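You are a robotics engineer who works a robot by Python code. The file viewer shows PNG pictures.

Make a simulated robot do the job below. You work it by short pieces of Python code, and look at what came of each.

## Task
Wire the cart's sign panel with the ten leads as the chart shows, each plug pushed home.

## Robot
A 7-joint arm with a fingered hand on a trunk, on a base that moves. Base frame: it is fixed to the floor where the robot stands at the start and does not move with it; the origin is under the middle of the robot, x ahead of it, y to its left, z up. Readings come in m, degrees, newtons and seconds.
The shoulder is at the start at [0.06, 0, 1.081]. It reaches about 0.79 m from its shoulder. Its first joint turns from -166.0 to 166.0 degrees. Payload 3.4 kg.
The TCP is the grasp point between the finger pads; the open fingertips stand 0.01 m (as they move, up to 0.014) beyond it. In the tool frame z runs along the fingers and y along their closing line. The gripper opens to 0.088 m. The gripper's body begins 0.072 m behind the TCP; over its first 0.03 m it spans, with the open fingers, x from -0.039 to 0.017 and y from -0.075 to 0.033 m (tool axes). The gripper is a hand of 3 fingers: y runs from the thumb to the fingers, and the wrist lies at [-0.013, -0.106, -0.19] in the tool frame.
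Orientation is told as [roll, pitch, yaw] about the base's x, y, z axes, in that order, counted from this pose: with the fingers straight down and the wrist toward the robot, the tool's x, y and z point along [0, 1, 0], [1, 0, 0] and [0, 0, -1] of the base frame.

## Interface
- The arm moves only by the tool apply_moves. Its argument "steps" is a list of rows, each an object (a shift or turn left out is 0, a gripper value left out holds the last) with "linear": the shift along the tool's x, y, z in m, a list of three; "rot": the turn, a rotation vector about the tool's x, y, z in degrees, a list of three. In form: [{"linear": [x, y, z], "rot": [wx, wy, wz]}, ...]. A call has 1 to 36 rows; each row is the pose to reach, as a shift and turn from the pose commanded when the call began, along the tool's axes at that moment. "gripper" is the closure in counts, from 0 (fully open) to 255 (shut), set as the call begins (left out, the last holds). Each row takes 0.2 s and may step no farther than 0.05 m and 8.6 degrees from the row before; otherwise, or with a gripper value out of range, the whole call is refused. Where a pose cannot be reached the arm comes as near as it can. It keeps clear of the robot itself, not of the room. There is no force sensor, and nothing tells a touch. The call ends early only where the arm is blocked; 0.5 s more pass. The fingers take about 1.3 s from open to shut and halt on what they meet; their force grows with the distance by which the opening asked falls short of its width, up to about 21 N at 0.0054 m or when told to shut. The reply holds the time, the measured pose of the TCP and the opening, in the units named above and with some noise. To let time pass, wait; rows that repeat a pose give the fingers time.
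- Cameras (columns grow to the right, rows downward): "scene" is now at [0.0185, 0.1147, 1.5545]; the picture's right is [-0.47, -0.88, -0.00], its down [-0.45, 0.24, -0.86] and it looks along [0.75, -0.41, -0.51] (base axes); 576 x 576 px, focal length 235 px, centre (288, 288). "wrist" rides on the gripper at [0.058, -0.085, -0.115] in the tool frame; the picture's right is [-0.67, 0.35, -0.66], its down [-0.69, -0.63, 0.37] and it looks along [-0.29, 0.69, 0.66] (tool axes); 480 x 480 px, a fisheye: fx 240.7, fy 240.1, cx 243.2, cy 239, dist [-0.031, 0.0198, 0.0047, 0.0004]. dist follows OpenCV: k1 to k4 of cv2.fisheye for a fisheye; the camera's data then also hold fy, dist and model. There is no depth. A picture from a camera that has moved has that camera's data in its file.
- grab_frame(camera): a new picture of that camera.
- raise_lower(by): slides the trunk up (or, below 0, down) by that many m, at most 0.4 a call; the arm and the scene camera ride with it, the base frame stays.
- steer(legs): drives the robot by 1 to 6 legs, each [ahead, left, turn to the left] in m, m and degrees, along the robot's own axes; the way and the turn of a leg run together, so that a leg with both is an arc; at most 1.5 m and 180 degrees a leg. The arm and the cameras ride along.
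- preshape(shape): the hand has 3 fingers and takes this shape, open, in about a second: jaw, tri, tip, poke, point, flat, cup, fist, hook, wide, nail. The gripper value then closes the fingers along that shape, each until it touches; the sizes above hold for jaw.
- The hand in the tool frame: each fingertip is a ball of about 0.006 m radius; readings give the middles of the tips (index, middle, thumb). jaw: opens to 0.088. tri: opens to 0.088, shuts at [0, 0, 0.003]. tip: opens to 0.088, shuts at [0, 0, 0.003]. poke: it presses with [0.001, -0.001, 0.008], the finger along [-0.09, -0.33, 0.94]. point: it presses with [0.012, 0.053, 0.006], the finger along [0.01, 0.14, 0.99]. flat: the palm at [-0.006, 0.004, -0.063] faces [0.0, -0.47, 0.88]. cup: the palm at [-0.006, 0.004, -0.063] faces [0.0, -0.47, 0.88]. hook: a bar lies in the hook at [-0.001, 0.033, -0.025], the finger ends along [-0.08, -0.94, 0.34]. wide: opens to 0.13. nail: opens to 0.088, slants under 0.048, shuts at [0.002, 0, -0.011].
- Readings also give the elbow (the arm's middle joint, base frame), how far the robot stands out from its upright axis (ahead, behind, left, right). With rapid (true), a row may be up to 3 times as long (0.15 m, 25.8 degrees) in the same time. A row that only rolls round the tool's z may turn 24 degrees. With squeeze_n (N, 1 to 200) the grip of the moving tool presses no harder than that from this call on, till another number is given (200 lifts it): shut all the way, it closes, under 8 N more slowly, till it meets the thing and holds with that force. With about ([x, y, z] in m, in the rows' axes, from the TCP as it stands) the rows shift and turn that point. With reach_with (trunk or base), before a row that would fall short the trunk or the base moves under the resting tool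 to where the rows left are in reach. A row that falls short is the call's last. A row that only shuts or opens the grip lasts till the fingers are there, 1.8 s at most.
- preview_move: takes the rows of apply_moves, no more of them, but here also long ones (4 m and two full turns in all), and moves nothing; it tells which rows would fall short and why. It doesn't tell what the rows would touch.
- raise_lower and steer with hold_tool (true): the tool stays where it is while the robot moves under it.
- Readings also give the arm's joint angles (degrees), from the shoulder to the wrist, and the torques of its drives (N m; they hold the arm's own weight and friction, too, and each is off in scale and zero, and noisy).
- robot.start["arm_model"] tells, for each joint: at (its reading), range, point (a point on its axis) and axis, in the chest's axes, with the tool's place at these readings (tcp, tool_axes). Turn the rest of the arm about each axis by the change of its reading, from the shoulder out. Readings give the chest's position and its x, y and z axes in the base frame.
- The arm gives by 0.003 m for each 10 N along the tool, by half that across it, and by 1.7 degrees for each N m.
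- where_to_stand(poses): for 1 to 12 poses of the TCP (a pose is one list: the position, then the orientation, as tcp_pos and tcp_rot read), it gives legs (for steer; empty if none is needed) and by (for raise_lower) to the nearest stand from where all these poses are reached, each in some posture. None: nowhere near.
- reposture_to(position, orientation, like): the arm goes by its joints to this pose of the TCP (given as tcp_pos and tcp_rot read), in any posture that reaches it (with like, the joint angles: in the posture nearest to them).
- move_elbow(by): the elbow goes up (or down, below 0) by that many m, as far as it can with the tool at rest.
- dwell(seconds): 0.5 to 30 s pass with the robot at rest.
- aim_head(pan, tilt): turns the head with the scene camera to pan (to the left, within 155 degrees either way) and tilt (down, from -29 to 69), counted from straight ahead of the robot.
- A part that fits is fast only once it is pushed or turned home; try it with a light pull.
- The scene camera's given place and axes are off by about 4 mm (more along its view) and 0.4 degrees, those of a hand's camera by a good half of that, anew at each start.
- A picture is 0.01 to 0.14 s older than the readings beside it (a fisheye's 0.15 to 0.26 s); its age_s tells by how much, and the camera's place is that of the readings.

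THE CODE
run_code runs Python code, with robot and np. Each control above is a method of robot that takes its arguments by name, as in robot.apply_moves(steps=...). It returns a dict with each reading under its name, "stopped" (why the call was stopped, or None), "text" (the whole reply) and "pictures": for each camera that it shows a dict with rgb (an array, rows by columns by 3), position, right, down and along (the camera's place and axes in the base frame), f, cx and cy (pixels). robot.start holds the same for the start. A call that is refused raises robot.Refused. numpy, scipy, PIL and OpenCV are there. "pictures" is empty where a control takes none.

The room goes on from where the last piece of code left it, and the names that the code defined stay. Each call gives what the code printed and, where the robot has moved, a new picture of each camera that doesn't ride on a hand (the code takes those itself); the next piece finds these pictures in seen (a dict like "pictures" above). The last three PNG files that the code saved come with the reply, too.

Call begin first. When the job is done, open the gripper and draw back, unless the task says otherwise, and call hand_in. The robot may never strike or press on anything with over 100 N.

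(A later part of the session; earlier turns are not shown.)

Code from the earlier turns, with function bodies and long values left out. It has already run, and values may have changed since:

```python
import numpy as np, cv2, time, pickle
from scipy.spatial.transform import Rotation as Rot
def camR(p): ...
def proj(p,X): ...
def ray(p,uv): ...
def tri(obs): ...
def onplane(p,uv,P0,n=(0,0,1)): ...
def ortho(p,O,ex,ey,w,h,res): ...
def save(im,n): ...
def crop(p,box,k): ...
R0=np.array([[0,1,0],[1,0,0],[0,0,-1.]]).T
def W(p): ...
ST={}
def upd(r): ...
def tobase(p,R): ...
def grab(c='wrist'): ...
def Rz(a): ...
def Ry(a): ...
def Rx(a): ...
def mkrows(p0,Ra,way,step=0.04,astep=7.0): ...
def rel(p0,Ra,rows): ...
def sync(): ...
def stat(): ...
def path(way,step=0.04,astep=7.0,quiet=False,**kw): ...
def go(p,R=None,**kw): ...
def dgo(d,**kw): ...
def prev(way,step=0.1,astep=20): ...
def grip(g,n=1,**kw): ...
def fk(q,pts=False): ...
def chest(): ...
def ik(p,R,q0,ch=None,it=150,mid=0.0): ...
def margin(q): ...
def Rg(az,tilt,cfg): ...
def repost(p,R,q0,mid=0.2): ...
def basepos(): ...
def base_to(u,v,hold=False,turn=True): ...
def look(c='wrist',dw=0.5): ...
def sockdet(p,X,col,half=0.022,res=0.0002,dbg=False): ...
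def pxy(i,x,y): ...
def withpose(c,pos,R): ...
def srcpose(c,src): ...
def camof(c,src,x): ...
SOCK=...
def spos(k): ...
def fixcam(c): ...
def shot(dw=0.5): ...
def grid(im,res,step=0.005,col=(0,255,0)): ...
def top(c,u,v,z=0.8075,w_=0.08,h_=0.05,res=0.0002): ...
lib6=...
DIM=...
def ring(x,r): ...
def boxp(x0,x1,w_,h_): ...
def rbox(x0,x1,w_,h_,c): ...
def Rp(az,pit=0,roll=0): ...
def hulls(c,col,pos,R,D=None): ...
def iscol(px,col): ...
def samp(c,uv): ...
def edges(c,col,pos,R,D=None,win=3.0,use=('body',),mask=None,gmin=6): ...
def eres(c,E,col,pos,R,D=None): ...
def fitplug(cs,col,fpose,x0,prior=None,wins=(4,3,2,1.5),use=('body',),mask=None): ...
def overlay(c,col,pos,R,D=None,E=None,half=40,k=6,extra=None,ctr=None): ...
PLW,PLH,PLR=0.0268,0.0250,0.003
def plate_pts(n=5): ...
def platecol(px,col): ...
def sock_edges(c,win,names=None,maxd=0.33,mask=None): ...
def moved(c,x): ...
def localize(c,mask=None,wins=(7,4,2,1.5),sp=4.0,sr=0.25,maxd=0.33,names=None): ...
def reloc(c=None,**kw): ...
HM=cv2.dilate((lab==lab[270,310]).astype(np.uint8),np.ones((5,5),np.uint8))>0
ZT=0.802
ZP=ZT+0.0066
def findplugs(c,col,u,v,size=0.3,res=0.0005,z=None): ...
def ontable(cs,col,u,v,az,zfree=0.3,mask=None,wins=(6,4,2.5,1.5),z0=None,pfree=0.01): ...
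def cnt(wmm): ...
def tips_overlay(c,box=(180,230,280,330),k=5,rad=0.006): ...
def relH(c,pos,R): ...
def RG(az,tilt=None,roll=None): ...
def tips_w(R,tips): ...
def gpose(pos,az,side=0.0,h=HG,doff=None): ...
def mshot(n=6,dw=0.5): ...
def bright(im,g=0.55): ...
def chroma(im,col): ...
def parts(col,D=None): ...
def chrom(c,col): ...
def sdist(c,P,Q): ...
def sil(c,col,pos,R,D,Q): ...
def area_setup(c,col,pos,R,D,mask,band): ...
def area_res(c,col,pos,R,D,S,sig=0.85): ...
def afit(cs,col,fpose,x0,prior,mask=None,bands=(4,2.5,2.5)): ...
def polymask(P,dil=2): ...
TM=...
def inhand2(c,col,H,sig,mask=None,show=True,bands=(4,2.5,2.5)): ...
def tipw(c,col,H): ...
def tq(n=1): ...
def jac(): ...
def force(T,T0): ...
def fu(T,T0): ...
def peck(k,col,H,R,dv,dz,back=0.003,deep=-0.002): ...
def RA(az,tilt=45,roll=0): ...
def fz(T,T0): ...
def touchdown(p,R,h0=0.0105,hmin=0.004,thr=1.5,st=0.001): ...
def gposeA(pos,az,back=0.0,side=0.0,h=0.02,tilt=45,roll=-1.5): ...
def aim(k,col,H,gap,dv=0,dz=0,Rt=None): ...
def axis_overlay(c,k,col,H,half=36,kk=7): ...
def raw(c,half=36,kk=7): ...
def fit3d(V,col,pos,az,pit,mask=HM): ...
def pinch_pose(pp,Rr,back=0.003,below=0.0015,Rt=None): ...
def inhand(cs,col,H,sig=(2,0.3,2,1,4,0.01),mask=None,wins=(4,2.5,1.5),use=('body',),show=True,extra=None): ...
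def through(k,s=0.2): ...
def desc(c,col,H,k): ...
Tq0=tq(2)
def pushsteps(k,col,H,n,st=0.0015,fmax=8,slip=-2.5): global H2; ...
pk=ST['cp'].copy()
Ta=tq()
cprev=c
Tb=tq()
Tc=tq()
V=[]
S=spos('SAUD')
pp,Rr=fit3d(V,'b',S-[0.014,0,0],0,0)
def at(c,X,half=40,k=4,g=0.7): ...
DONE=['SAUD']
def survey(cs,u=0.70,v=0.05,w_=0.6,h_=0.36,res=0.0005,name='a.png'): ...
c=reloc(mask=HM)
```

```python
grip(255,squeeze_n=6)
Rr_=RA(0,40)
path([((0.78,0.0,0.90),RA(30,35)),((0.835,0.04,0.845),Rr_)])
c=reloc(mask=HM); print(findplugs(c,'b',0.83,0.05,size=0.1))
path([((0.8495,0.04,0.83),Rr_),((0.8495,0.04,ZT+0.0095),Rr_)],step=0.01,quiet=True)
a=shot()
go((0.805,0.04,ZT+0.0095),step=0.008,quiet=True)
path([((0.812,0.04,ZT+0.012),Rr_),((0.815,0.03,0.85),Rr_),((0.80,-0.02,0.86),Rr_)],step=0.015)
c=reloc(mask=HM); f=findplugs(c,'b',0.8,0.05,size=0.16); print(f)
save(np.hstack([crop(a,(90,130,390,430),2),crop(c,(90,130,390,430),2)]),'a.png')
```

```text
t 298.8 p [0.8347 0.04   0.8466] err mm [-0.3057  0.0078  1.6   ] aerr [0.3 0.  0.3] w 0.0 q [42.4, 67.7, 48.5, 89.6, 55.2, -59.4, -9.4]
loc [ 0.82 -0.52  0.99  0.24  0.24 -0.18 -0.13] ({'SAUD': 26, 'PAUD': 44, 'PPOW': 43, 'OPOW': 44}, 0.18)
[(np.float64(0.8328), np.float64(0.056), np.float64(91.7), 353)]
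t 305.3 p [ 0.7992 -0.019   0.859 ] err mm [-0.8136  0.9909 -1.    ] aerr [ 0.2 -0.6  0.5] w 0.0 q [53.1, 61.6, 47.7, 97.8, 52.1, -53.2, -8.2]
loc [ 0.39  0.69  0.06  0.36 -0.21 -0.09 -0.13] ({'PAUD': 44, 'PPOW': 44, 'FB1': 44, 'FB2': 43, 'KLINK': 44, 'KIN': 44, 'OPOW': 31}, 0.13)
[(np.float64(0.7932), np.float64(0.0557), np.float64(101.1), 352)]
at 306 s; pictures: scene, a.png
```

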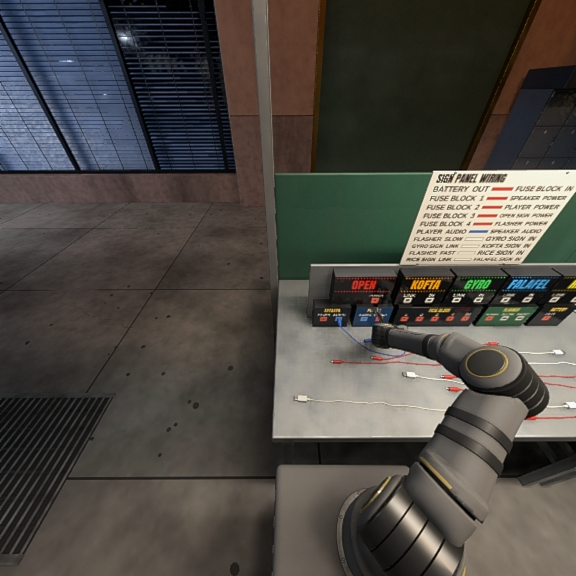

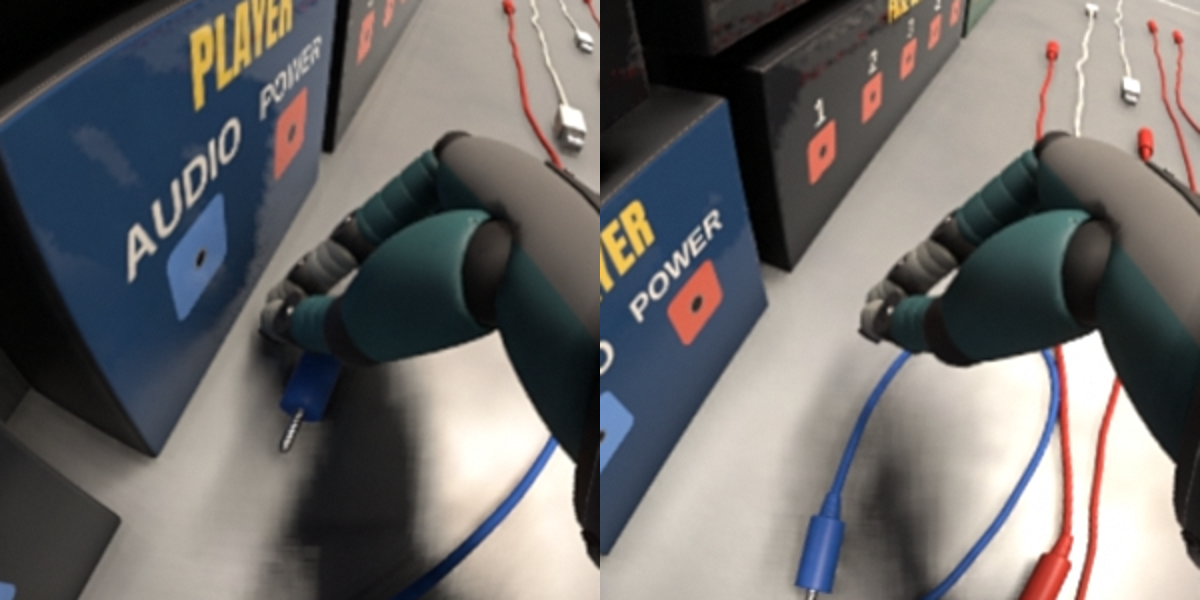

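```python
SH={'tip':dict(C=np.array([0.0007,-0.0005,0.0026]),roll=-1.5),'nail':dict(C=np.array([0.002,0.0,-0.011]),roll=-2.5)}
CUR={'shape':'tip','tilt':45}
def shape(s,w=22):
    upd(robot.preshape(shape=s)); CUR['shape']=s; grip(cnt(w))
def RP(az,tilt=None): return RA(az,tilt or CUR['tilt'],SH[CUR['shape']]['roll'])
def tcp_for(X,R): return np.array(X)-R@SH[CUR['shape']]['C']
def tips_at(): return ST['cp']+ST['cR']@SH[CUR['shape']]['C']
def touchdown(X,R,h0=0.0095,hmin=0.003,thr=1.2,st=0.001):
    G=lambda h:tcp_for([X[0],X[1],ZT+h],R)
    go(G(h0+0.001),R,step=0.008,quiet=True); go(G(h0),R,quiet=True); Tq=tq(); h=h0; L=[]
    while h>hmin+1e-6:
        h-=st; go(G(h),R,quiet=True); f=fz(tq(),Tq); L.append(round(f,1))
        if f>thr: break
    print('touch at',round(h*1000,1),L); return h
pos,az=ontable(c,'b',*f[0][:3])
go((0.775,0.02,0.88),RA(60,40),quiet=True)
shape('nail',23)
R=RP(az); go(tcp_for(pos-0.002*Rp(az)[:,0]+[0,0,0.02],R),R)
c=reloc(mask=HM); pos,az=ontable(c,'b',pos[0],pos[1],az); R=RP(az)
h=touchdown(pos-0.002*Rp(az)[:,0],R)
a=shot(); print(a['r']['fingertips'])
save(crop(a,(0,0,480,480),2),'w.png')
```

```text
plug [0.7928 0.0574 0.8086] az 102.2 pit 0.0 (72, 0.08)
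t 314.1 p [0.7908 0.0614 0.8178] err mm [-1.5613 -0.3193 -1.6401] aerr [-0.5 -0.4  0.6] w 0.0227 q [51.0, 92.5, 54.2, 39.0, 1.7, 62.7, -45.6]
loc [-0.67  2.04 -0.3  -0.88  0.03  0.14 -0.15] ({'SPOW': 44, 'SAUD': 37, 'PAUD': 32, 'PPOW': 7, 'OPOW': 44}, 0.13)
plug [0.795  0.0589 0.8051] az 101.9 pit -0.0 (54, 0.12)
touch at 8.5 [1.3]
[[0.0014, 0.0168, -0.0106], [-0.0069, -0.0041, -0.0386], [0.0017, -0.0182, -0.0111]]
at 318 s; pictures: scene, w.png
```

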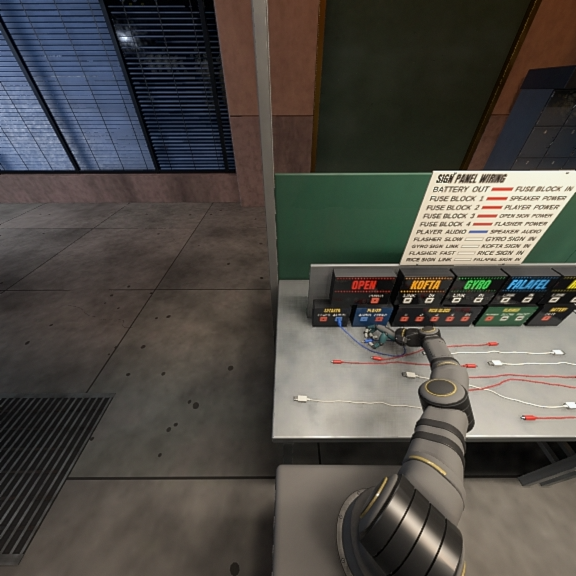

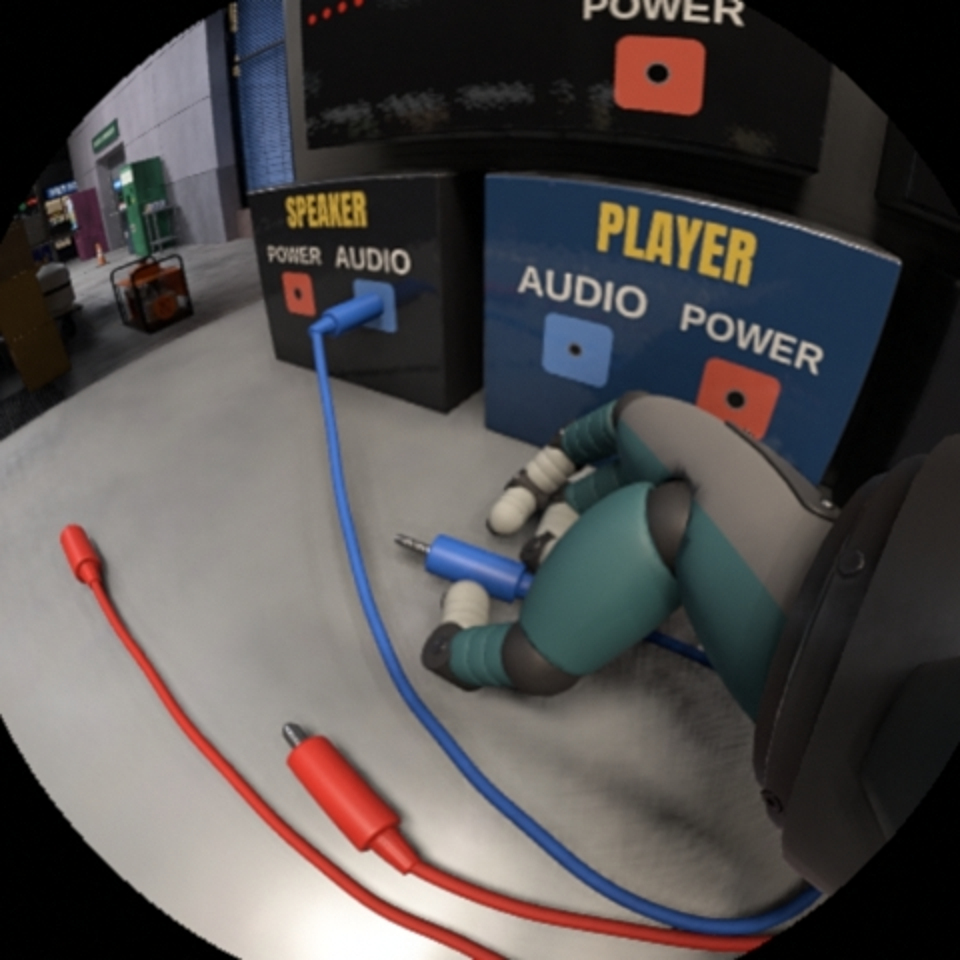

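```python
lib16=r'''
def grow(col,g):
    D=dict(DIM[col]); g=g/1000; D['L']+=2*g
    if col=='w': D['Wd']+=2*g; D['H']+=2*g
    else: D['R']+=g
    return D
def ontable(cs,col,u,v,az,mask=None,wins=(6,4,2.5,1.5),z0=None,show=True,use=('body',)):
    if isinstance(cs,dict): cs=[cs]
    z0=z0 or ZP
    fp=lambda x,i:(np.array([u+x[0]/1000,v+x[1]/1000,z0]),Rp(az+x[2]),grow(col,x[3]))
    x,Es,q=fitplug(cs,col,fp,np.zeros(4),prior=lambda y:np.array([0.01*y[0],0.01*y[1],0.01*y[2],y[3]/0.3]),wins=wins,mask=hmask() if mask is None else mask,use=use)
    pos,R,_=fp(x,0); ST['ov']=np.hstack([overlay(c,col,pos,R,E=E,k=4) for c,E in zip(cs,Es)]); ST['q']=q
    if show: print('plug',pos,'az %.1f g %.2f'%(az+x[2],x[3]),q)
    return pos,az+x[2]
MASKS={}
def hmask():
    return MASKS[(CUR['shape'],'open' if ST['r']['gripper_width']>0.0165 else 'shut')]
'''
open('lib16.py','w').write(lib16); exec(lib16)
MASKS[('nail','open')]=polymask([(210,325),(220,310),(221,296),(228,290),(238,290),(245,297),(246,311),(260,309),(264,288),(290,262),(330,240),(330,345),(260,348),(225,344)])
MASKS[('tip','shut')]=TM
MASKS[('tip','open')]=polymask([(209,312),(211,300),(217,295),(230,295),(238,298),(255,297),(262,275),(330,240),(330,340),(250,335),(225,325)])
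al,x,q=localize(a,mask=HM); print(x,q)
pos,az=ontable(a,'b',pos[0],pos[1],az); print(tips_at())
R=RP(az); X=pos-0.002*Rp(az)[:,0]
go(tcp_for([X[0],X[1],ZT+0.0105],R),R,quiet=True)
h=touchdown(X,R,h0=0.0095,thr=2.5)
a=shot(); H0=relH(a,*(lambda p,z:(p,Rp(z)))(*ontable(a,'b',pos[0],pos[1],az)))
r=grip(255,squeeze_n=6); b=shot(); print(b['r']['gripper_width'],b['r']['fingertips'])
dgo([0,0,0.016],step=0.008); d=shot(); print(d['r']['fingertips'])
save(np.hstack([crop(c,(190,235,290,335),5) for c in (a,b,d)]),'a.png')
```

```text
[-0.0628  0.5993 -0.0551 -0.01    0.0628 -0.0346 -0.1601] ({'SPOW': 44, 'SAUD': 36, 'PAUD': 42, 'PPOW': 29, 'OPOW': 44}, 0.13)
plug [0.7911 0.0569 0.8086] az 96.5 g 0.12 (68, 0.15)
[0.7954 0.0569 0.8105]
touch at 3.5 [0.4, 1.0, 1.0, 1.6, 2.1, 4.9]
plug [0.7854 0.0574 0.8086] az 89.6 g -0.67 (47, 0.1)
0.0069 [[0.0029, 0.0066, -0.0101], [-0.009, -0.0037, -0.0454], [0.0031, -0.0142, -0.0115]]
t 327.5 p [0.7916 0.0582 0.8116] err mm [ 0.5747 -3.1318 -0.7164] aerr [ 0.3 -0.4  0.4] w 0.0068 q [56.3, 90.7, 54.1, 49.3, 3.3, 53.5, -44.6]
[[0.0023, 0.0074, -0.0098], [-0.008, -0.0017, -0.0452], [0.0021, -0.0142, -0.0119]]
at 328 s; pictures: scene, a.png
```

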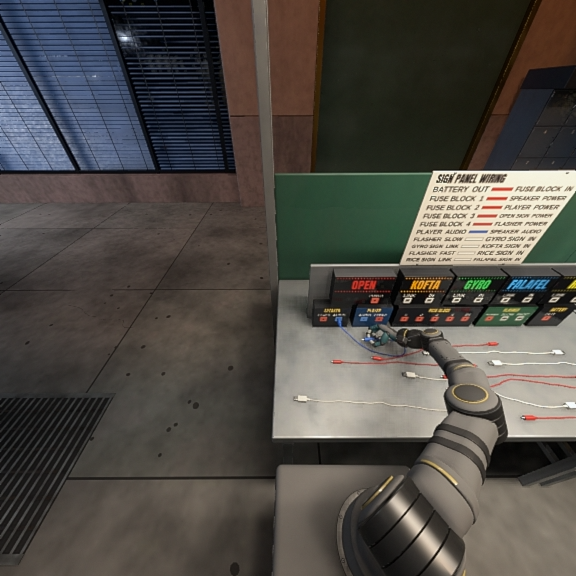

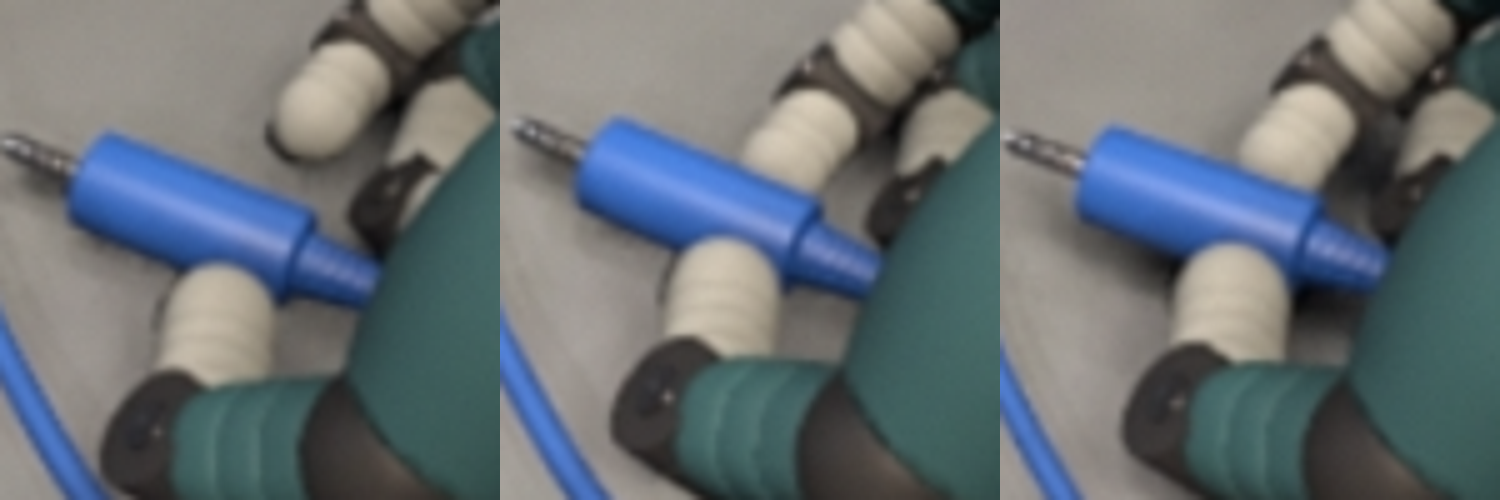

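```python
MASKS[('nail','shut')]=polymask([(212,322),(216,306),(223,301),(223,288),(229,282.5),(240,282),(247,288),(248,305),(259,305),(263,288),(272,270),(300,250),(330,240),(330,345),(260,345),(225,335)])
def H_from_tips(c,back=0.003):
    t=np.array(c['r']['fingertips']); C=(t[0]+t[2])/2; Rt=RP(0).T
    return C+Rt[:,0]*back,Rt
def inh(c,col,H,**kw):
    kw.setdefault('mask',MASKS[(CUR['shape'],'shut')]); return inhand(c,col,H,**kw)
Ht=H_from_tips(d)
for c in (b,d): H=inh(c,'b',Ht,sig=(4,0.2,4,2,4,0.01),wins=(7,4,2.5,1.5))
Hd=H; ovs=[ST['ov']]
way=[((0.785,0.06,0.855),RP(90)),((0.785,0.062,0.865),RP(30)),((0.805,0.062,0.853),RP(0))]
way=[(tcp_for(p_,R_),R_) for p_,R_ in way]
print(prev(way,step=0.3,astep=60))
path(way,step=0.025,astep=5)
c=reloc(mask=HM); print(c['r']['fingertips'])
H=inh(c,'b',Hd,sig=(2,0.3,2,3,4,0.01)); ovs.append(ST['ov']); print(desc(c,'b',H,'PAUD'))
save(np.hstack(ovs),'a.png'); save(crop(c,(0,0,480,480),2),'w.png')
```

```text
inhand [ 3.09 -0.01  2.68 -9.47 -1.09  0.    0.04] (67, 0.11)
inhand [ 3.21 -0.    2.86 -0.93  3.94  0.   -0.48] (64, 0.12)
every row is in reach
fingertips at the last pose, as now bent (base frame): [[0.775, -0.225, 0.853], [0.747, -0.204, 0.87], [0.78, -0.203, 0.853]]
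t 332.6 p [0.8114 0.0593 0.8446] err mm [-0.0003 -2.2508  0.7836] aerr [ 0.5 -0.3  0.6] w 0.0075 q [55.7, 85.0, 66.9, 99.8, 31.5, -77.2, -12.4]
loc [ 1.19 -1.85  0.01  0.68  0.01  0.11 -0.09] ({'SAUD': 37, 'PAUD': 44, 'PPOW': 44, 'FB1': 42, 'KLINK': 44, 'OPOW': 44}, 0.14)
[[0.0034, 0.0069, -0.0108], [-0.008, -0.0017, -0.0452], [0.0021, -0.0142, -0.0119]]
inhand [ 0.02  0.07 -1.65  3.12 -5.06  0.   -0.08] (66, 0.13)
tip [-24.25   2.61   2.11] az 2.3 pit -1.1
at 333 s; pictures: scene, a.png, w.png
```

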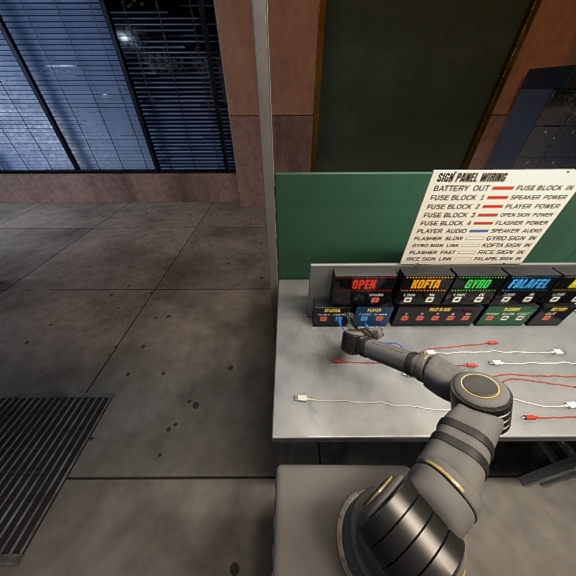

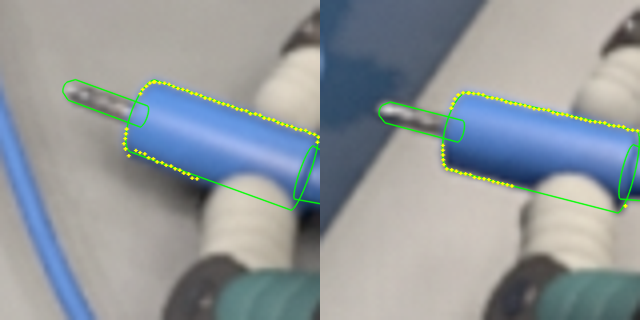

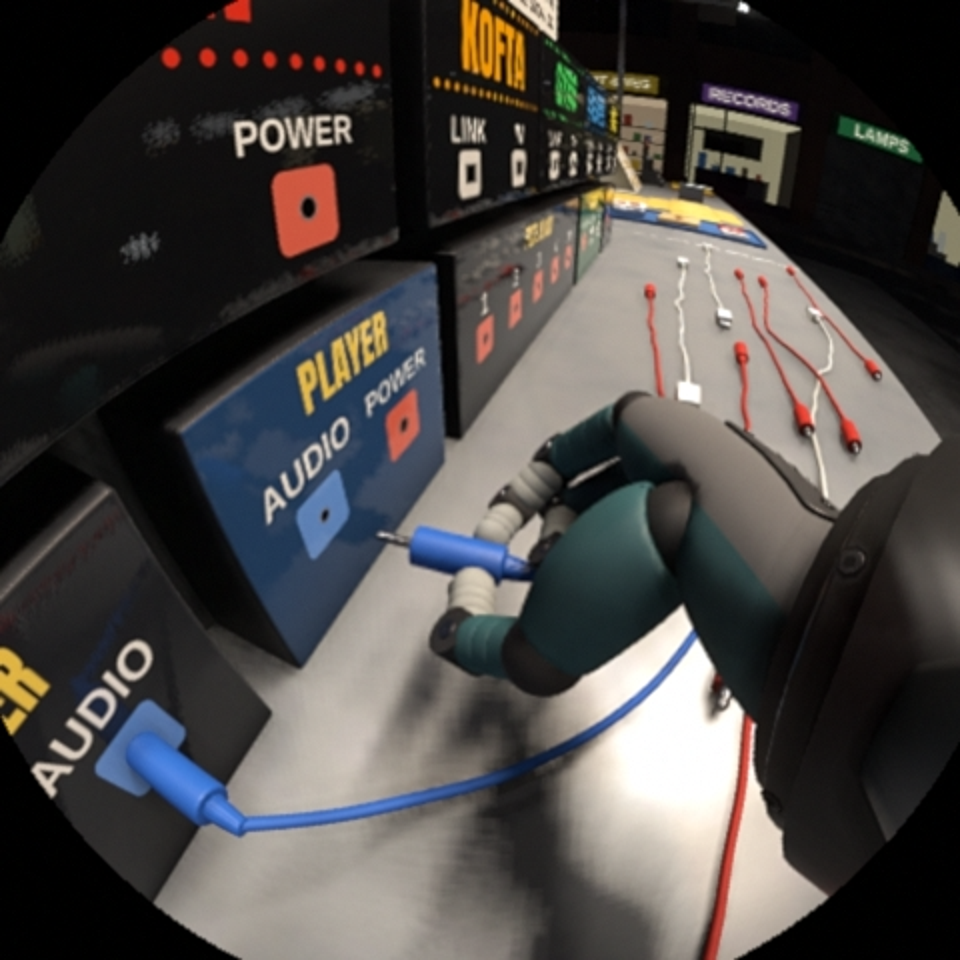

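```python
lib6b=lib6[lib6.index('def edges('):lib6.index('def eres(')].replace("if k!='pin' and col!='w' and not(iscol(pr[j-6],col) and not iscol(pr[j+8],col)): continue",
 "if k!='pin' and col!='w' and not iscol(pr[j-6],col): continue\n                    if k!='pin' and col=='r' and iscol(pr[j+8],col) and g[j]<12: continue")
exec(lib6b); open('lib6b.py','w').write(lib6b)
lib17=r'''
def aim(k,col,H,gap,dv=0,dz=0,Rt=None):
    if Rt is None:
        Rn=RP(0); ax=Rn@H[1][:,0]; w_=np.cross(ax,[1,0,0]); s=np.linalg.norm(w_)
        Rt=Rot.from_rotvec(w_/max(s,1e-9)*np.arcsin(s)).as_matrix()@Rn
    tip=H[0]+H[1][:,0]*(0.014+DIM[col]['pl'])
    return spos(k)+np.array([-gap,dv,dz])-Rt@tip,Rt
VC=np.array([212,274])
def raw(c,half=40,kk=4): return bright(crop(c,(int(VC[0]-half),int(VC[1]-half),int(VC[0]+half),int(VC[1]+half)),kk),0.75)
def axis_overlay(c,k,col,H,half=40,kk=4):
    S=spos(k); ex=[np.array([S,S-[0.05,0,0]]),S+np.array([[0,-PLW/2,-PLH/2],[0,PLW/2,-PLH/2],[0,PLW/2,PLH/2],[0,-PLW/2,PLH/2]])]
    return overlay(dict(c,rgb=bright(c['rgb'],0.75)),col,c['cp']+c['cR']@H[0],c['cR']@H[1],extra=ex,half=half,k=kk,ctr=VC)
def qreloc(c=None,**kw):
    c=c or shot(); c2,x,q=localize(c,mask=HM,**kw); ST['lx']=x; ST['lq']=q
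    if x is not None and sum(q[0].values())>=40: ST['cp'],ST['cR']=c2['cp'].copy(),c2['cR'].copy(); return c2
    print('weak localisation',x,q); return c
def align(k,col,H,gaps=(0.010,0.003,0.003),tol=0.35,sig=(2,0.2,2,1.5,4,0.01)):
    Href=H
    for i,gap in enumerate(gaps):
        p,R=aim(k,col,H,gap); go(p,R,step=0.008,astep=4,quiet=True)
        c=qreloc(); H=inh(c,col,Href,sig=sig,show=False); e=(tipw(c,col,H)-spos(k))*1000
        print('align',gap,desc(c,col,H,k),ST['x'].round(1),ST['q'])
        if gap==gaps[-1] and np.hypot(e[1],e[2])<tol: break
    return c,H
def feed(k,col,H,depths,Tq,fmax=3.0,slip=-1.5,ims=None,thru=False):
    R=ST['cR'].copy(); out=H
    for dpt in depths:
        p,_=aim(k,col,H,-dpt,Rt=R); go(p,R,quiet=True); T=tq()
        c=shot(); cl,x,q=localize(c,mask=HM); F=fu(T,Tq)
        out=inh(cl,col,H,show=False,extra=through(k) if thru else None)
        print('feed %.1f F %.1f'%(dpt*1000,F),force(T,Tq).round(1),desc(cl,col,out,k),ST['x'][:5].round(1),ST['q'],'w',c['r']['gripper_width'])
        if ims is not None: ims.append(np.vstack([raw(cl),axis_overlay(cl,k,col,out)]))
        if F>fmax or ST['x'][0]<slip: break
    return cl,out
'''
open('lib17.py','w').write(lib17); exec(lib17)
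c,H=align('PAUD','b',H)
ims=[np.vstack([raw(c),axis_overlay(c,'PAUD','b',H)])]
go(aim('PAUD','b',H,0.0015,Rt=ST['cR'])[0],quiet=True); Tq0=tq(2)
c,H2=feed('PAUD','b',H,(0,0.0015,0.003,0.0045),Tq0,ims=ims)
save(np.hstack(ims),'a.png')
```

```text
align 0.01 tip [-10.11  -0.75   0.71] az -0.2 pit 0.4 [-0.   0.  -0.  -0.2  0.3 -0.  -0. ] (66, 0.12)
align 0.003 tip [-3.81 -0.26 -0.4 ] az 0.3 pit 0.3 [ 0.1  0.  -0.   0.3  0.7 -0.  -0. ] (64, 0.14)
align 0.003 tip [-2.35 -0.21  0.15] az 0.3 pit -0.2 [-0.1  0.  -0.   0.3  0.6 -0.  -0. ] (66, 0.17)
feed 0.0 F 0.6 [ 1.1 -0.3 -0.6] tip [-0.17  0.46  0.15] az 0.5 pit 0.2 [-0.1  0.   0.   0.2  0.5] (65, 0.16) w 0.0075
feed 1.5 F 2.8 [ 3.3 -0.2 -0.7] tip [0.49 0.42 0.74] az 0.4 pit 0.8 [-0.8  0.   0.   0.1  1. ] (65, 0.13) w 0.0064
feed 3.0 F 4.4 [ 5.1  0.  -1.1] tip [0.78 0.12 0.14] az 0.4 pit 0.4 [-1.   0.  -0.4  0.   0.6] (63, 0.16) w 0.0058
at 342 s; pictures: scene, a.png
```

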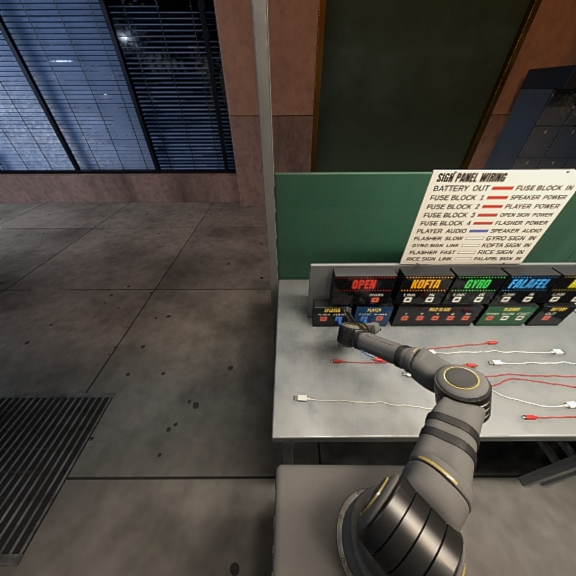

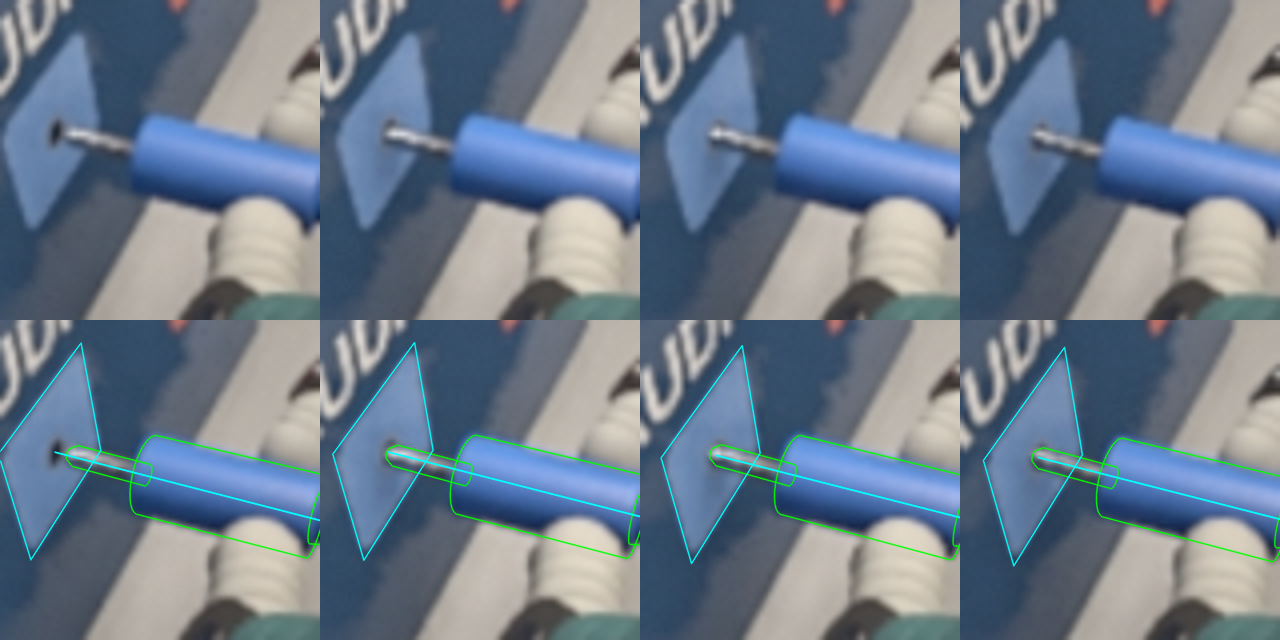

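```python
R=ST['cR'].copy()
go(aim('PAUD','b',H,0.002,Rt=R)[0],R,quiet=True)
c=qreloc(); H=inh(c,'b',H); print(desc(c,'b',H,'PAUD'))
def peck(k,col,H,R,dv,dz,back=0.0015,deep=0.002):
    go(aim(k,col,H,back+0.001,dv,dz,Rt=R)[0],R,quiet=True)
    go(aim(k,col,H,back,dv,dz,Rt=R)[0],R,quiet=True); Tq=tq()
    go(aim(k,col,H,-deep,dv,dz,Rt=R)[0],R,quiet=True,step=0.002); T=tq()
    c=shot(); cl,x,q=localize(c,mask=HM); H2=inh(cl,col,H,show=False)
    print('peck',round(dv*1000,1),round(dz*1000,1),'F %.1f'%fu(T,Tq),force(T,Tq).round(1),desc(cl,col,H2,k),ST['x'][:5].round(1))
    return fu(T,Tq),cl,H2,Tq
ims=[]
for dv,dz in [(-0.8,-1.0),(0.6,1.0),(-1.6,-2.0),(-1,0.7)]:
    F,cl,H2,Tq0=peck('PAUD','b',H,R,dv/1000,dz/1000); ims.append(np.vstack([raw(cl),axis_overlay(cl,'PAUD','b',H2)]))
    if F<1.5: break
    go(aim('PAUD','b',H,0.0015,dv/1000,dz/1000,Rt=R)[0],R,quiet=True)
save(np.hstack(ims),'a.png')
```

```text
inhand [-0.04  0.04 -0.56  0.26 -1.05 -0.    0.03] (63, 0.1)
tip [-1.16  0.43 -1.19] az 0.6 pit -1.3
peck -0.8 -1.0 F 0.4 [-0.6  0.9  0.7] tip [ 1.29 -0.73 -1.43] az 0.9 pit -2.6 [-0.3  0.  -0.3  0.2 -1.2]
at 346 s; pictures: scene, a.png
```

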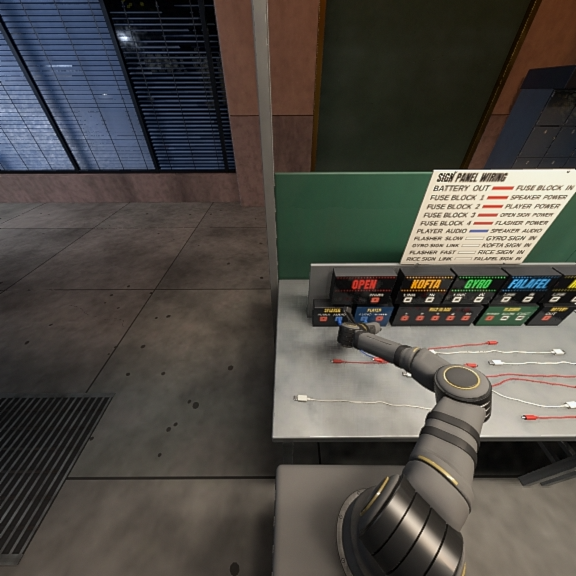

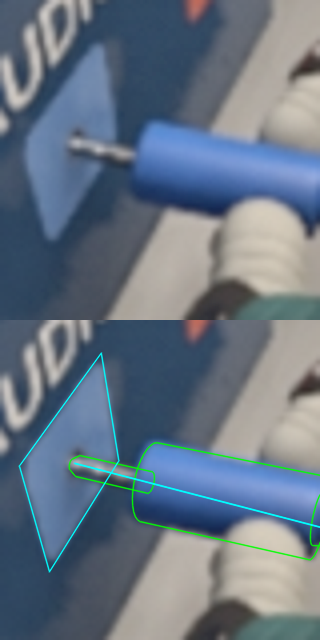

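```python
def push(k,col,H,n,Tq,st=0.0015,fmax=8,slip=-2.5,ims=None,thru=True,sig=(2,0.6,2,2,4,0.01)):
    H2=H
    for i in range(n):
        dgo([st,0,0],quiet=True); T=tq()
        c=shot(); cl,x,q=localize(c,mask=HM); F=fu(T,Tq)
        H2=inh(cl,col,H,show=False,extra=through(k) if thru else None,sig=sig)
        print('push F %.1f'%F,force(T,Tq).round(1),desc(cl,col,H2,k),ST['x'][:5].round(1),ST['q'],'w',c['r']['gripper_width'])
        if ims is not None: ims.append(raw(cl))
        if F>fmax or ST['x'][0]<slip: break
    return cl,H2
ims=[]
cl,H2=push('PAUD','b',H,3,Tq0,fmax=4,slip=-1.5,ims=ims,thru=False,sig=(2,0.2,2,1.5,4,0.01))
save(np.hstack(ims),'a.png')
```

```text
push F 1.1 [0.7 0.6 0.1] tip [ 2.68 -0.99 -0.99] az 0.9 pit -1.2 [-0.4  0.  -0.   0.3  0.2] (64, 0.13) w 0.006
push F 2.6 [2.  0.4 0.5] tip [ 3.49 -1.28 -1.05] az 0.5 pit -1.2 [-0.4 -0.  -0.3 -0.1  0.2] (63, 0.12) w 0.0058
push F 3.3 [2.8 0.6 0.3] tip [ 4.14 -1.14 -0.91] az 0.4 pit -0.3 [-0.8 -0.  -0.4 -0.2  1. ] (62, 0.14) w 0.0058
at 352 s; pictures: scene, a.png
```

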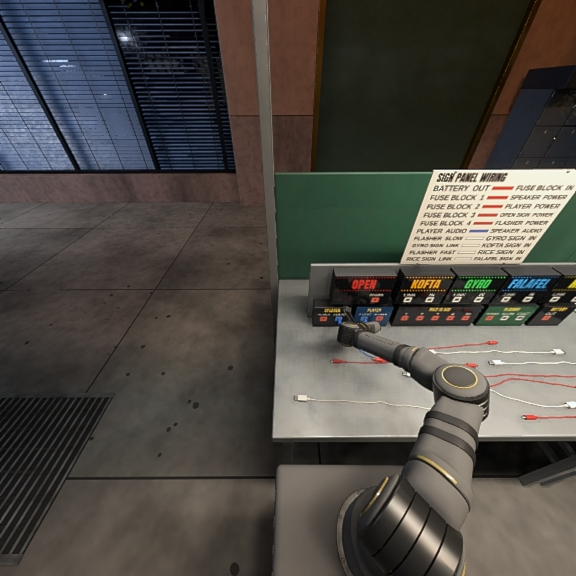

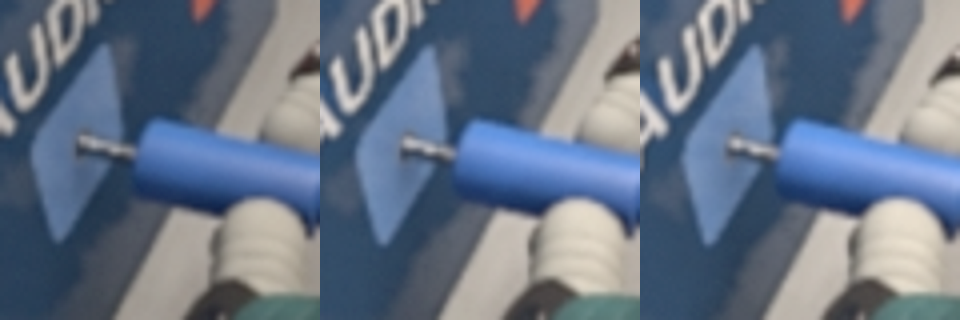

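```python
r=grip(255,squeeze_n=12,n=2); c=shot(); cl=localize(c,mask=HM)[0]; print(c['r']['gripper_width'],c['r']['fingertips'])
H=inh(cl,'b',H2,extra=through('PAUD'),sig=(2,1,2,2,4,0.01)); print(desc(cl,'b',H,'PAUD'))
ims=[raw(cl)]
cl,H2=push('PAUD','b',H,6,Tq0,st=0.002,fmax=13,slip=-4,ims=ims)
save(np.hstack(ims[::2]),'a.png')
```

```text
0.005 [[0.0027, 0.0056, -0.0102], [-0.0068, -0.001, -0.0493], [0.0023, -0.0136, -0.012]]
inhand [-0.31  0.48  0.81  0.82  0.36  0.   -0.06] (62, 0.15)
tip [ 4.33 -0.09  0.04] az 1.3 pit 0.0
push F 4.8 [4.2 0.4 0.5] tip [ 4.93 -0.31  0.02] az 1.5 pit -0.4 [-0.2 -0.1 -0.3  0.3 -0.4] (62, 0.14) w 0.005
push F 3.9 [ 3.8 -0.1  0.2] tip [ 7.51 -0.31 -0.01] az 1.8 pit -0.3 [-0.4 -0.  -0.3  0.5 -0.3] (57, 0.15) w 0.005
push F 5.6 [5.2 0.3 0.3] tip [ 8.31 -0.37 -0.04] az 1.2 pit -0.6 [-0.6 -0.1 -0.3 -0.1 -0.6] (63, 0.18) w 0.0051
push F 8.3 [8.1 0.  0.1] tip [ 9.03 -0.16 -0.01] az 2.1 pit -0.3 [-1.  -0.1 -0.5  0.8 -0.4] (63, 0.17) w 0.0053
push F 10.7 [10.  0.  1.] tip [ 9.94 -0.11  0.03] az 2.7 pit -0.1 [-1.2 -0.6 -0.8  1.3 -0.1] (63, 0.17) w 0.0054
push F 13.6 [13.2 -0.3  1.1] tip [11.68 -0.43 -0.24] az 1.4 pit -1.4 [-1.6 -0.3 -0.5  0.1 -1.5] (63, 0.16) w 0.0054
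at 360 s; pictures: scene, a.png
```

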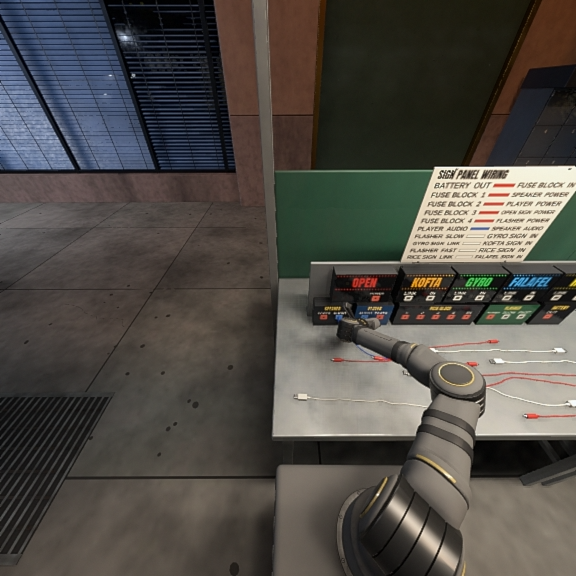

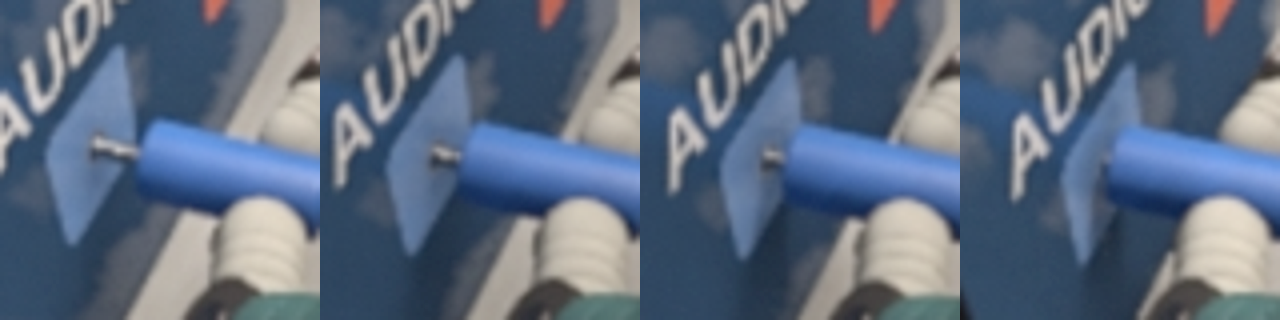

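```python
ims=[]
cl,H2=push('PAUD','b',H,3,Tq0,st=0.001,fmax=18,slip=-5,ims=ims)
def ease(Tq,pull=-1.5):
    L=[]
    for i in range(12):
        dgo([-0.0015 if (not L or L[-1]>4) else -0.0007,0,0],quiet=True); F=fu(tq(),Tq); L.append(round(F,1))
        if F<pull: break
    print('ease',L)
def check(k,col,moves=((-0.02,-0.045,0.03),)):
    pk=ST['cp'].copy(); V=[]
    go(pk+[-0.008,0,0.022],quiet=True,step=0.012)
    for dp in moves:
        go(pk+dp,RP(0),quiet=True,step=0.02); V.append(qreloc())
    S=spos(k)
    fp=lambda x,i:(S+np.array([x[0]/1000-0.014,0,0])+Rp(x[1],x[2])[:,0]*-0.014+[0.014,0,0],Rp(x[1],x[2]),grow(col,x[3]))
    x,Es,q=fitplug(V,col,fp,np.zeros(4),prior=lambda y:np.array([0.01*y[0],0.1*y[1],0.1*y[2],y[3]/0.2]),wins=(5,3,2),mask=HM)
    print('CHECK',k,'front beyond face mm %.2f az %.1f pit %.1f g %.2f'%tuple(x),q)
    return np.hstack([np.hstack([at(c,S-[0.01,0,0]),overlay(dict(c,rgb=bright(c['rgb'],0.7)),col,*fp(x,0),E=E,k=4)]) for c,E in zip(V,Es)])
save(np.hstack(ims),'a.png')
```

```text
push F 10.0 [ 9.8 -0.5  0.9] tip [14.52 -0.28 -0.33] az 1.3 pit -1.7 [ 0.4 -0.2 -0.4 -0.  -1.7] (60, 0.13) w 0.0054
push F 9.8 [10.1 -1.   0.6] tip [13.41 -0.24 -0.19] az 2.0 pit -1.0 [-1.4 -0.4 -0.7  0.7 -1.1] (63, 0.14) w 0.0054
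push F 11.7 [11.6 -1.1  1.3] tip [14.17 -0.44 -0.35] az 1.2 pit -1.7 [-1.5 -0.3 -0.4 -0.2 -1.7] (63, 0.15) w 0.0054
at 363 s; pictures: scene, a.png
```

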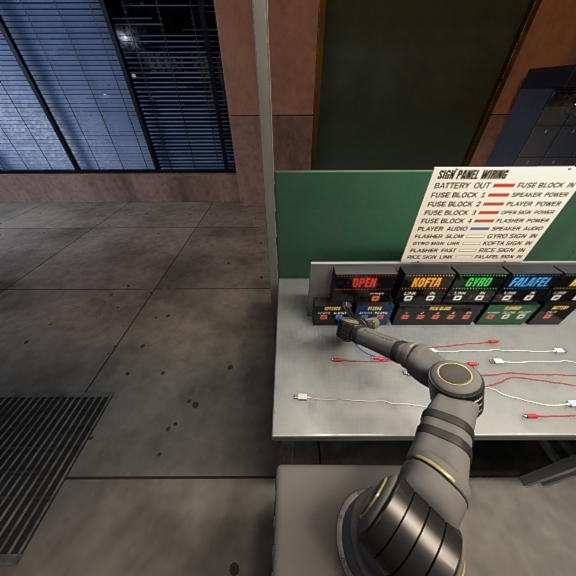

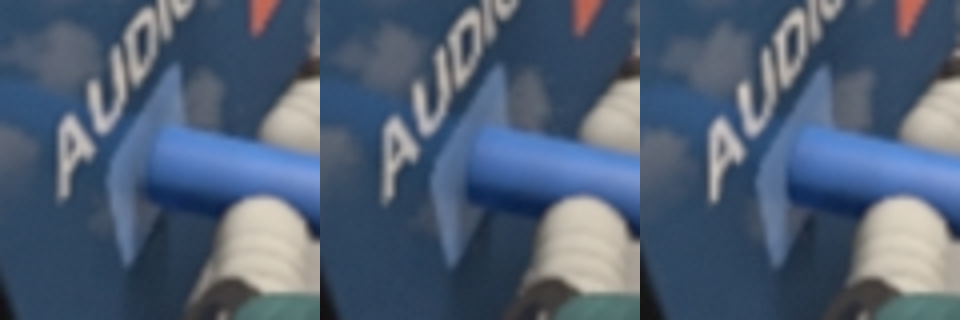

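```python
dgo([0.001,0,0],quiet=True); print(fu(tq(),Tq0))
ease(Tq0); grip(cnt(22))
im=check('PAUD','b'); save(im,'b.png'); DONE.append('PAUD')
path([((0.76,0.05,0.92),RP(20)),((0.72,0.06,0.93),Rg(80,0,'A'))],quiet=True)
c=qreloc(); print(ST['lx'],ST['lq']); survey([c],v=0.05,w_=0.6,h_=0.32,res=0.0006)
print(findplugs(c,'r',0.70,0.05,size=0.5))
```

```text
13.034804224819249
ease [9.1, 6.7, 4.0, 3.5, 1.5, 1.6, 1.1, -1.4, -1.5, -2.4]
CHECK PAUD front beyond face mm 0.05 az 0.3 pit 1.6 g -0.05 (79, 0.12)
[-2.1958  0.5599 -1.7112 -0.178   0.0997  0.0367 -0.0582] ({'SPOW': 44, 'SAUD': 37, 'PAUD': 37, 'PPOW': 23, 'OPOW': 44}, 0.09)
[(np.float64(0.7065), np.float64(0.0414), np.float64(75.2), 421), (np.float64(0.7016), np.float64(0.1888), np.float64(87.8), 412), (np.float64(0.643), np.float64(-0.1752), np.float64(89.4), 393), (np.float64(0.6007), np.float64(-0.1722), np.float64(85.9), 364)]
at 377 s; pictures: scene, b.png, a.png
```

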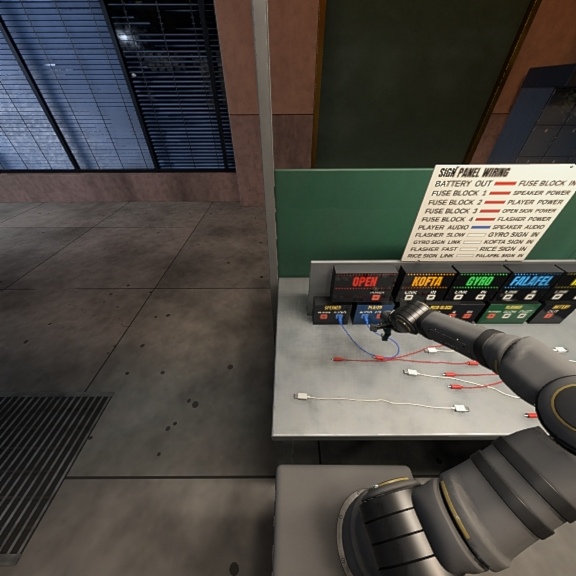

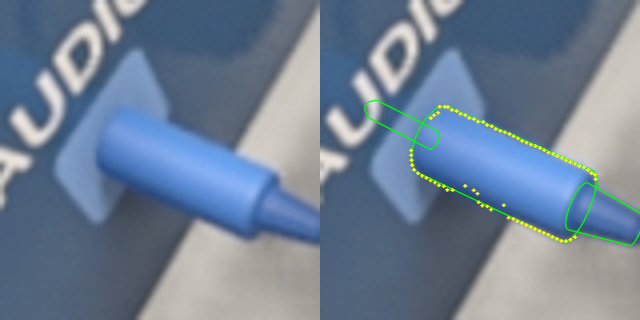

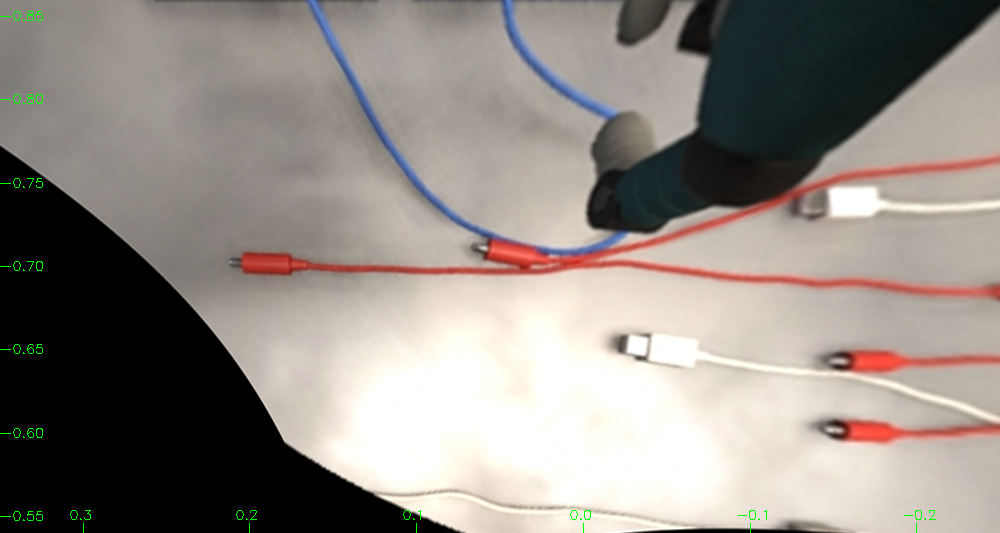

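```python
CUR['tilt']=40
go((0.66,0.1,0.95),R0,quiet=True)
base_to(0.2,-0.42)
go((0.73,-0.47,0.93),Ry(-15)@R0,quiet=True)
c1=qreloc(wins=(12,7,4,2,1.5)); print(ST['lx'],ST['lq'])
SV=[c1]
for v_ in (-0.58,-0.70,-0.80):
    go((0.73,v_,0.93),quiet=True); SV.append(shot())
for k in ['FPOW','SLOW','FAST','BAT','FLINK','FIN','RLINK','RIN']:
    L=[]
    for c in SV:
        o=sockdet(c,spos(k),SOCK[k][2],half=0.03)
        if o is not None and o[2][0]>0.025: L.append(((o[1]-spos(k))[1:]*1000).round(1))
    print(k,L)
save(np.vstack([ortho(c,(0.865,-0.55,0.92),(0,-1,0),(0,0,-1),0.5,0.2,0.0005) for c in SV[1:]]),'b.png')
survey(SV[1::2],u=0.68,v=-0.55,w_=0.7,h_=0.38,res=0.0007)
```

```text
base [ 0.1959 -0.4186 -0.5   ]
[-0.7233 -0.0831 -0.1999 -0.1929  0.0752 -0.243  -0.0092] ({'FB4': 44, 'FBIN': 44, 'GLINK': 44, 'GIN': 44}, 0.11)
FPOW [array([5.3, 0.4]), array([4.9, 0.4])]
SLOW [array([5.8, 0.7]), array([5. , 0.5]), array([5.1, 1.8]), array([5.7, 1.7])]
FAST [array([5.2, 0.8]), array([5.2, 2. ]), array([5.5, 2.1])]
BAT [array([1.4, 0.9]), array([0.9, 2.4]), array([0.6, 2.4])]
FLINK [array([0.1, 0.1]), array([-0.1,  0.2]), array([0.3, 1.4])]
FIN [array([-0.1,  0.3]), array([0.2, 1.5]), array([0.8, 1.9])]
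RLINK [array([0.4, 1.7]), array([0.4, 2.1])]
RIN [array([0.9, 1.9]), array([0.5, 2.2])]
at 388 s; pictures: scene, b.png, a.png
```

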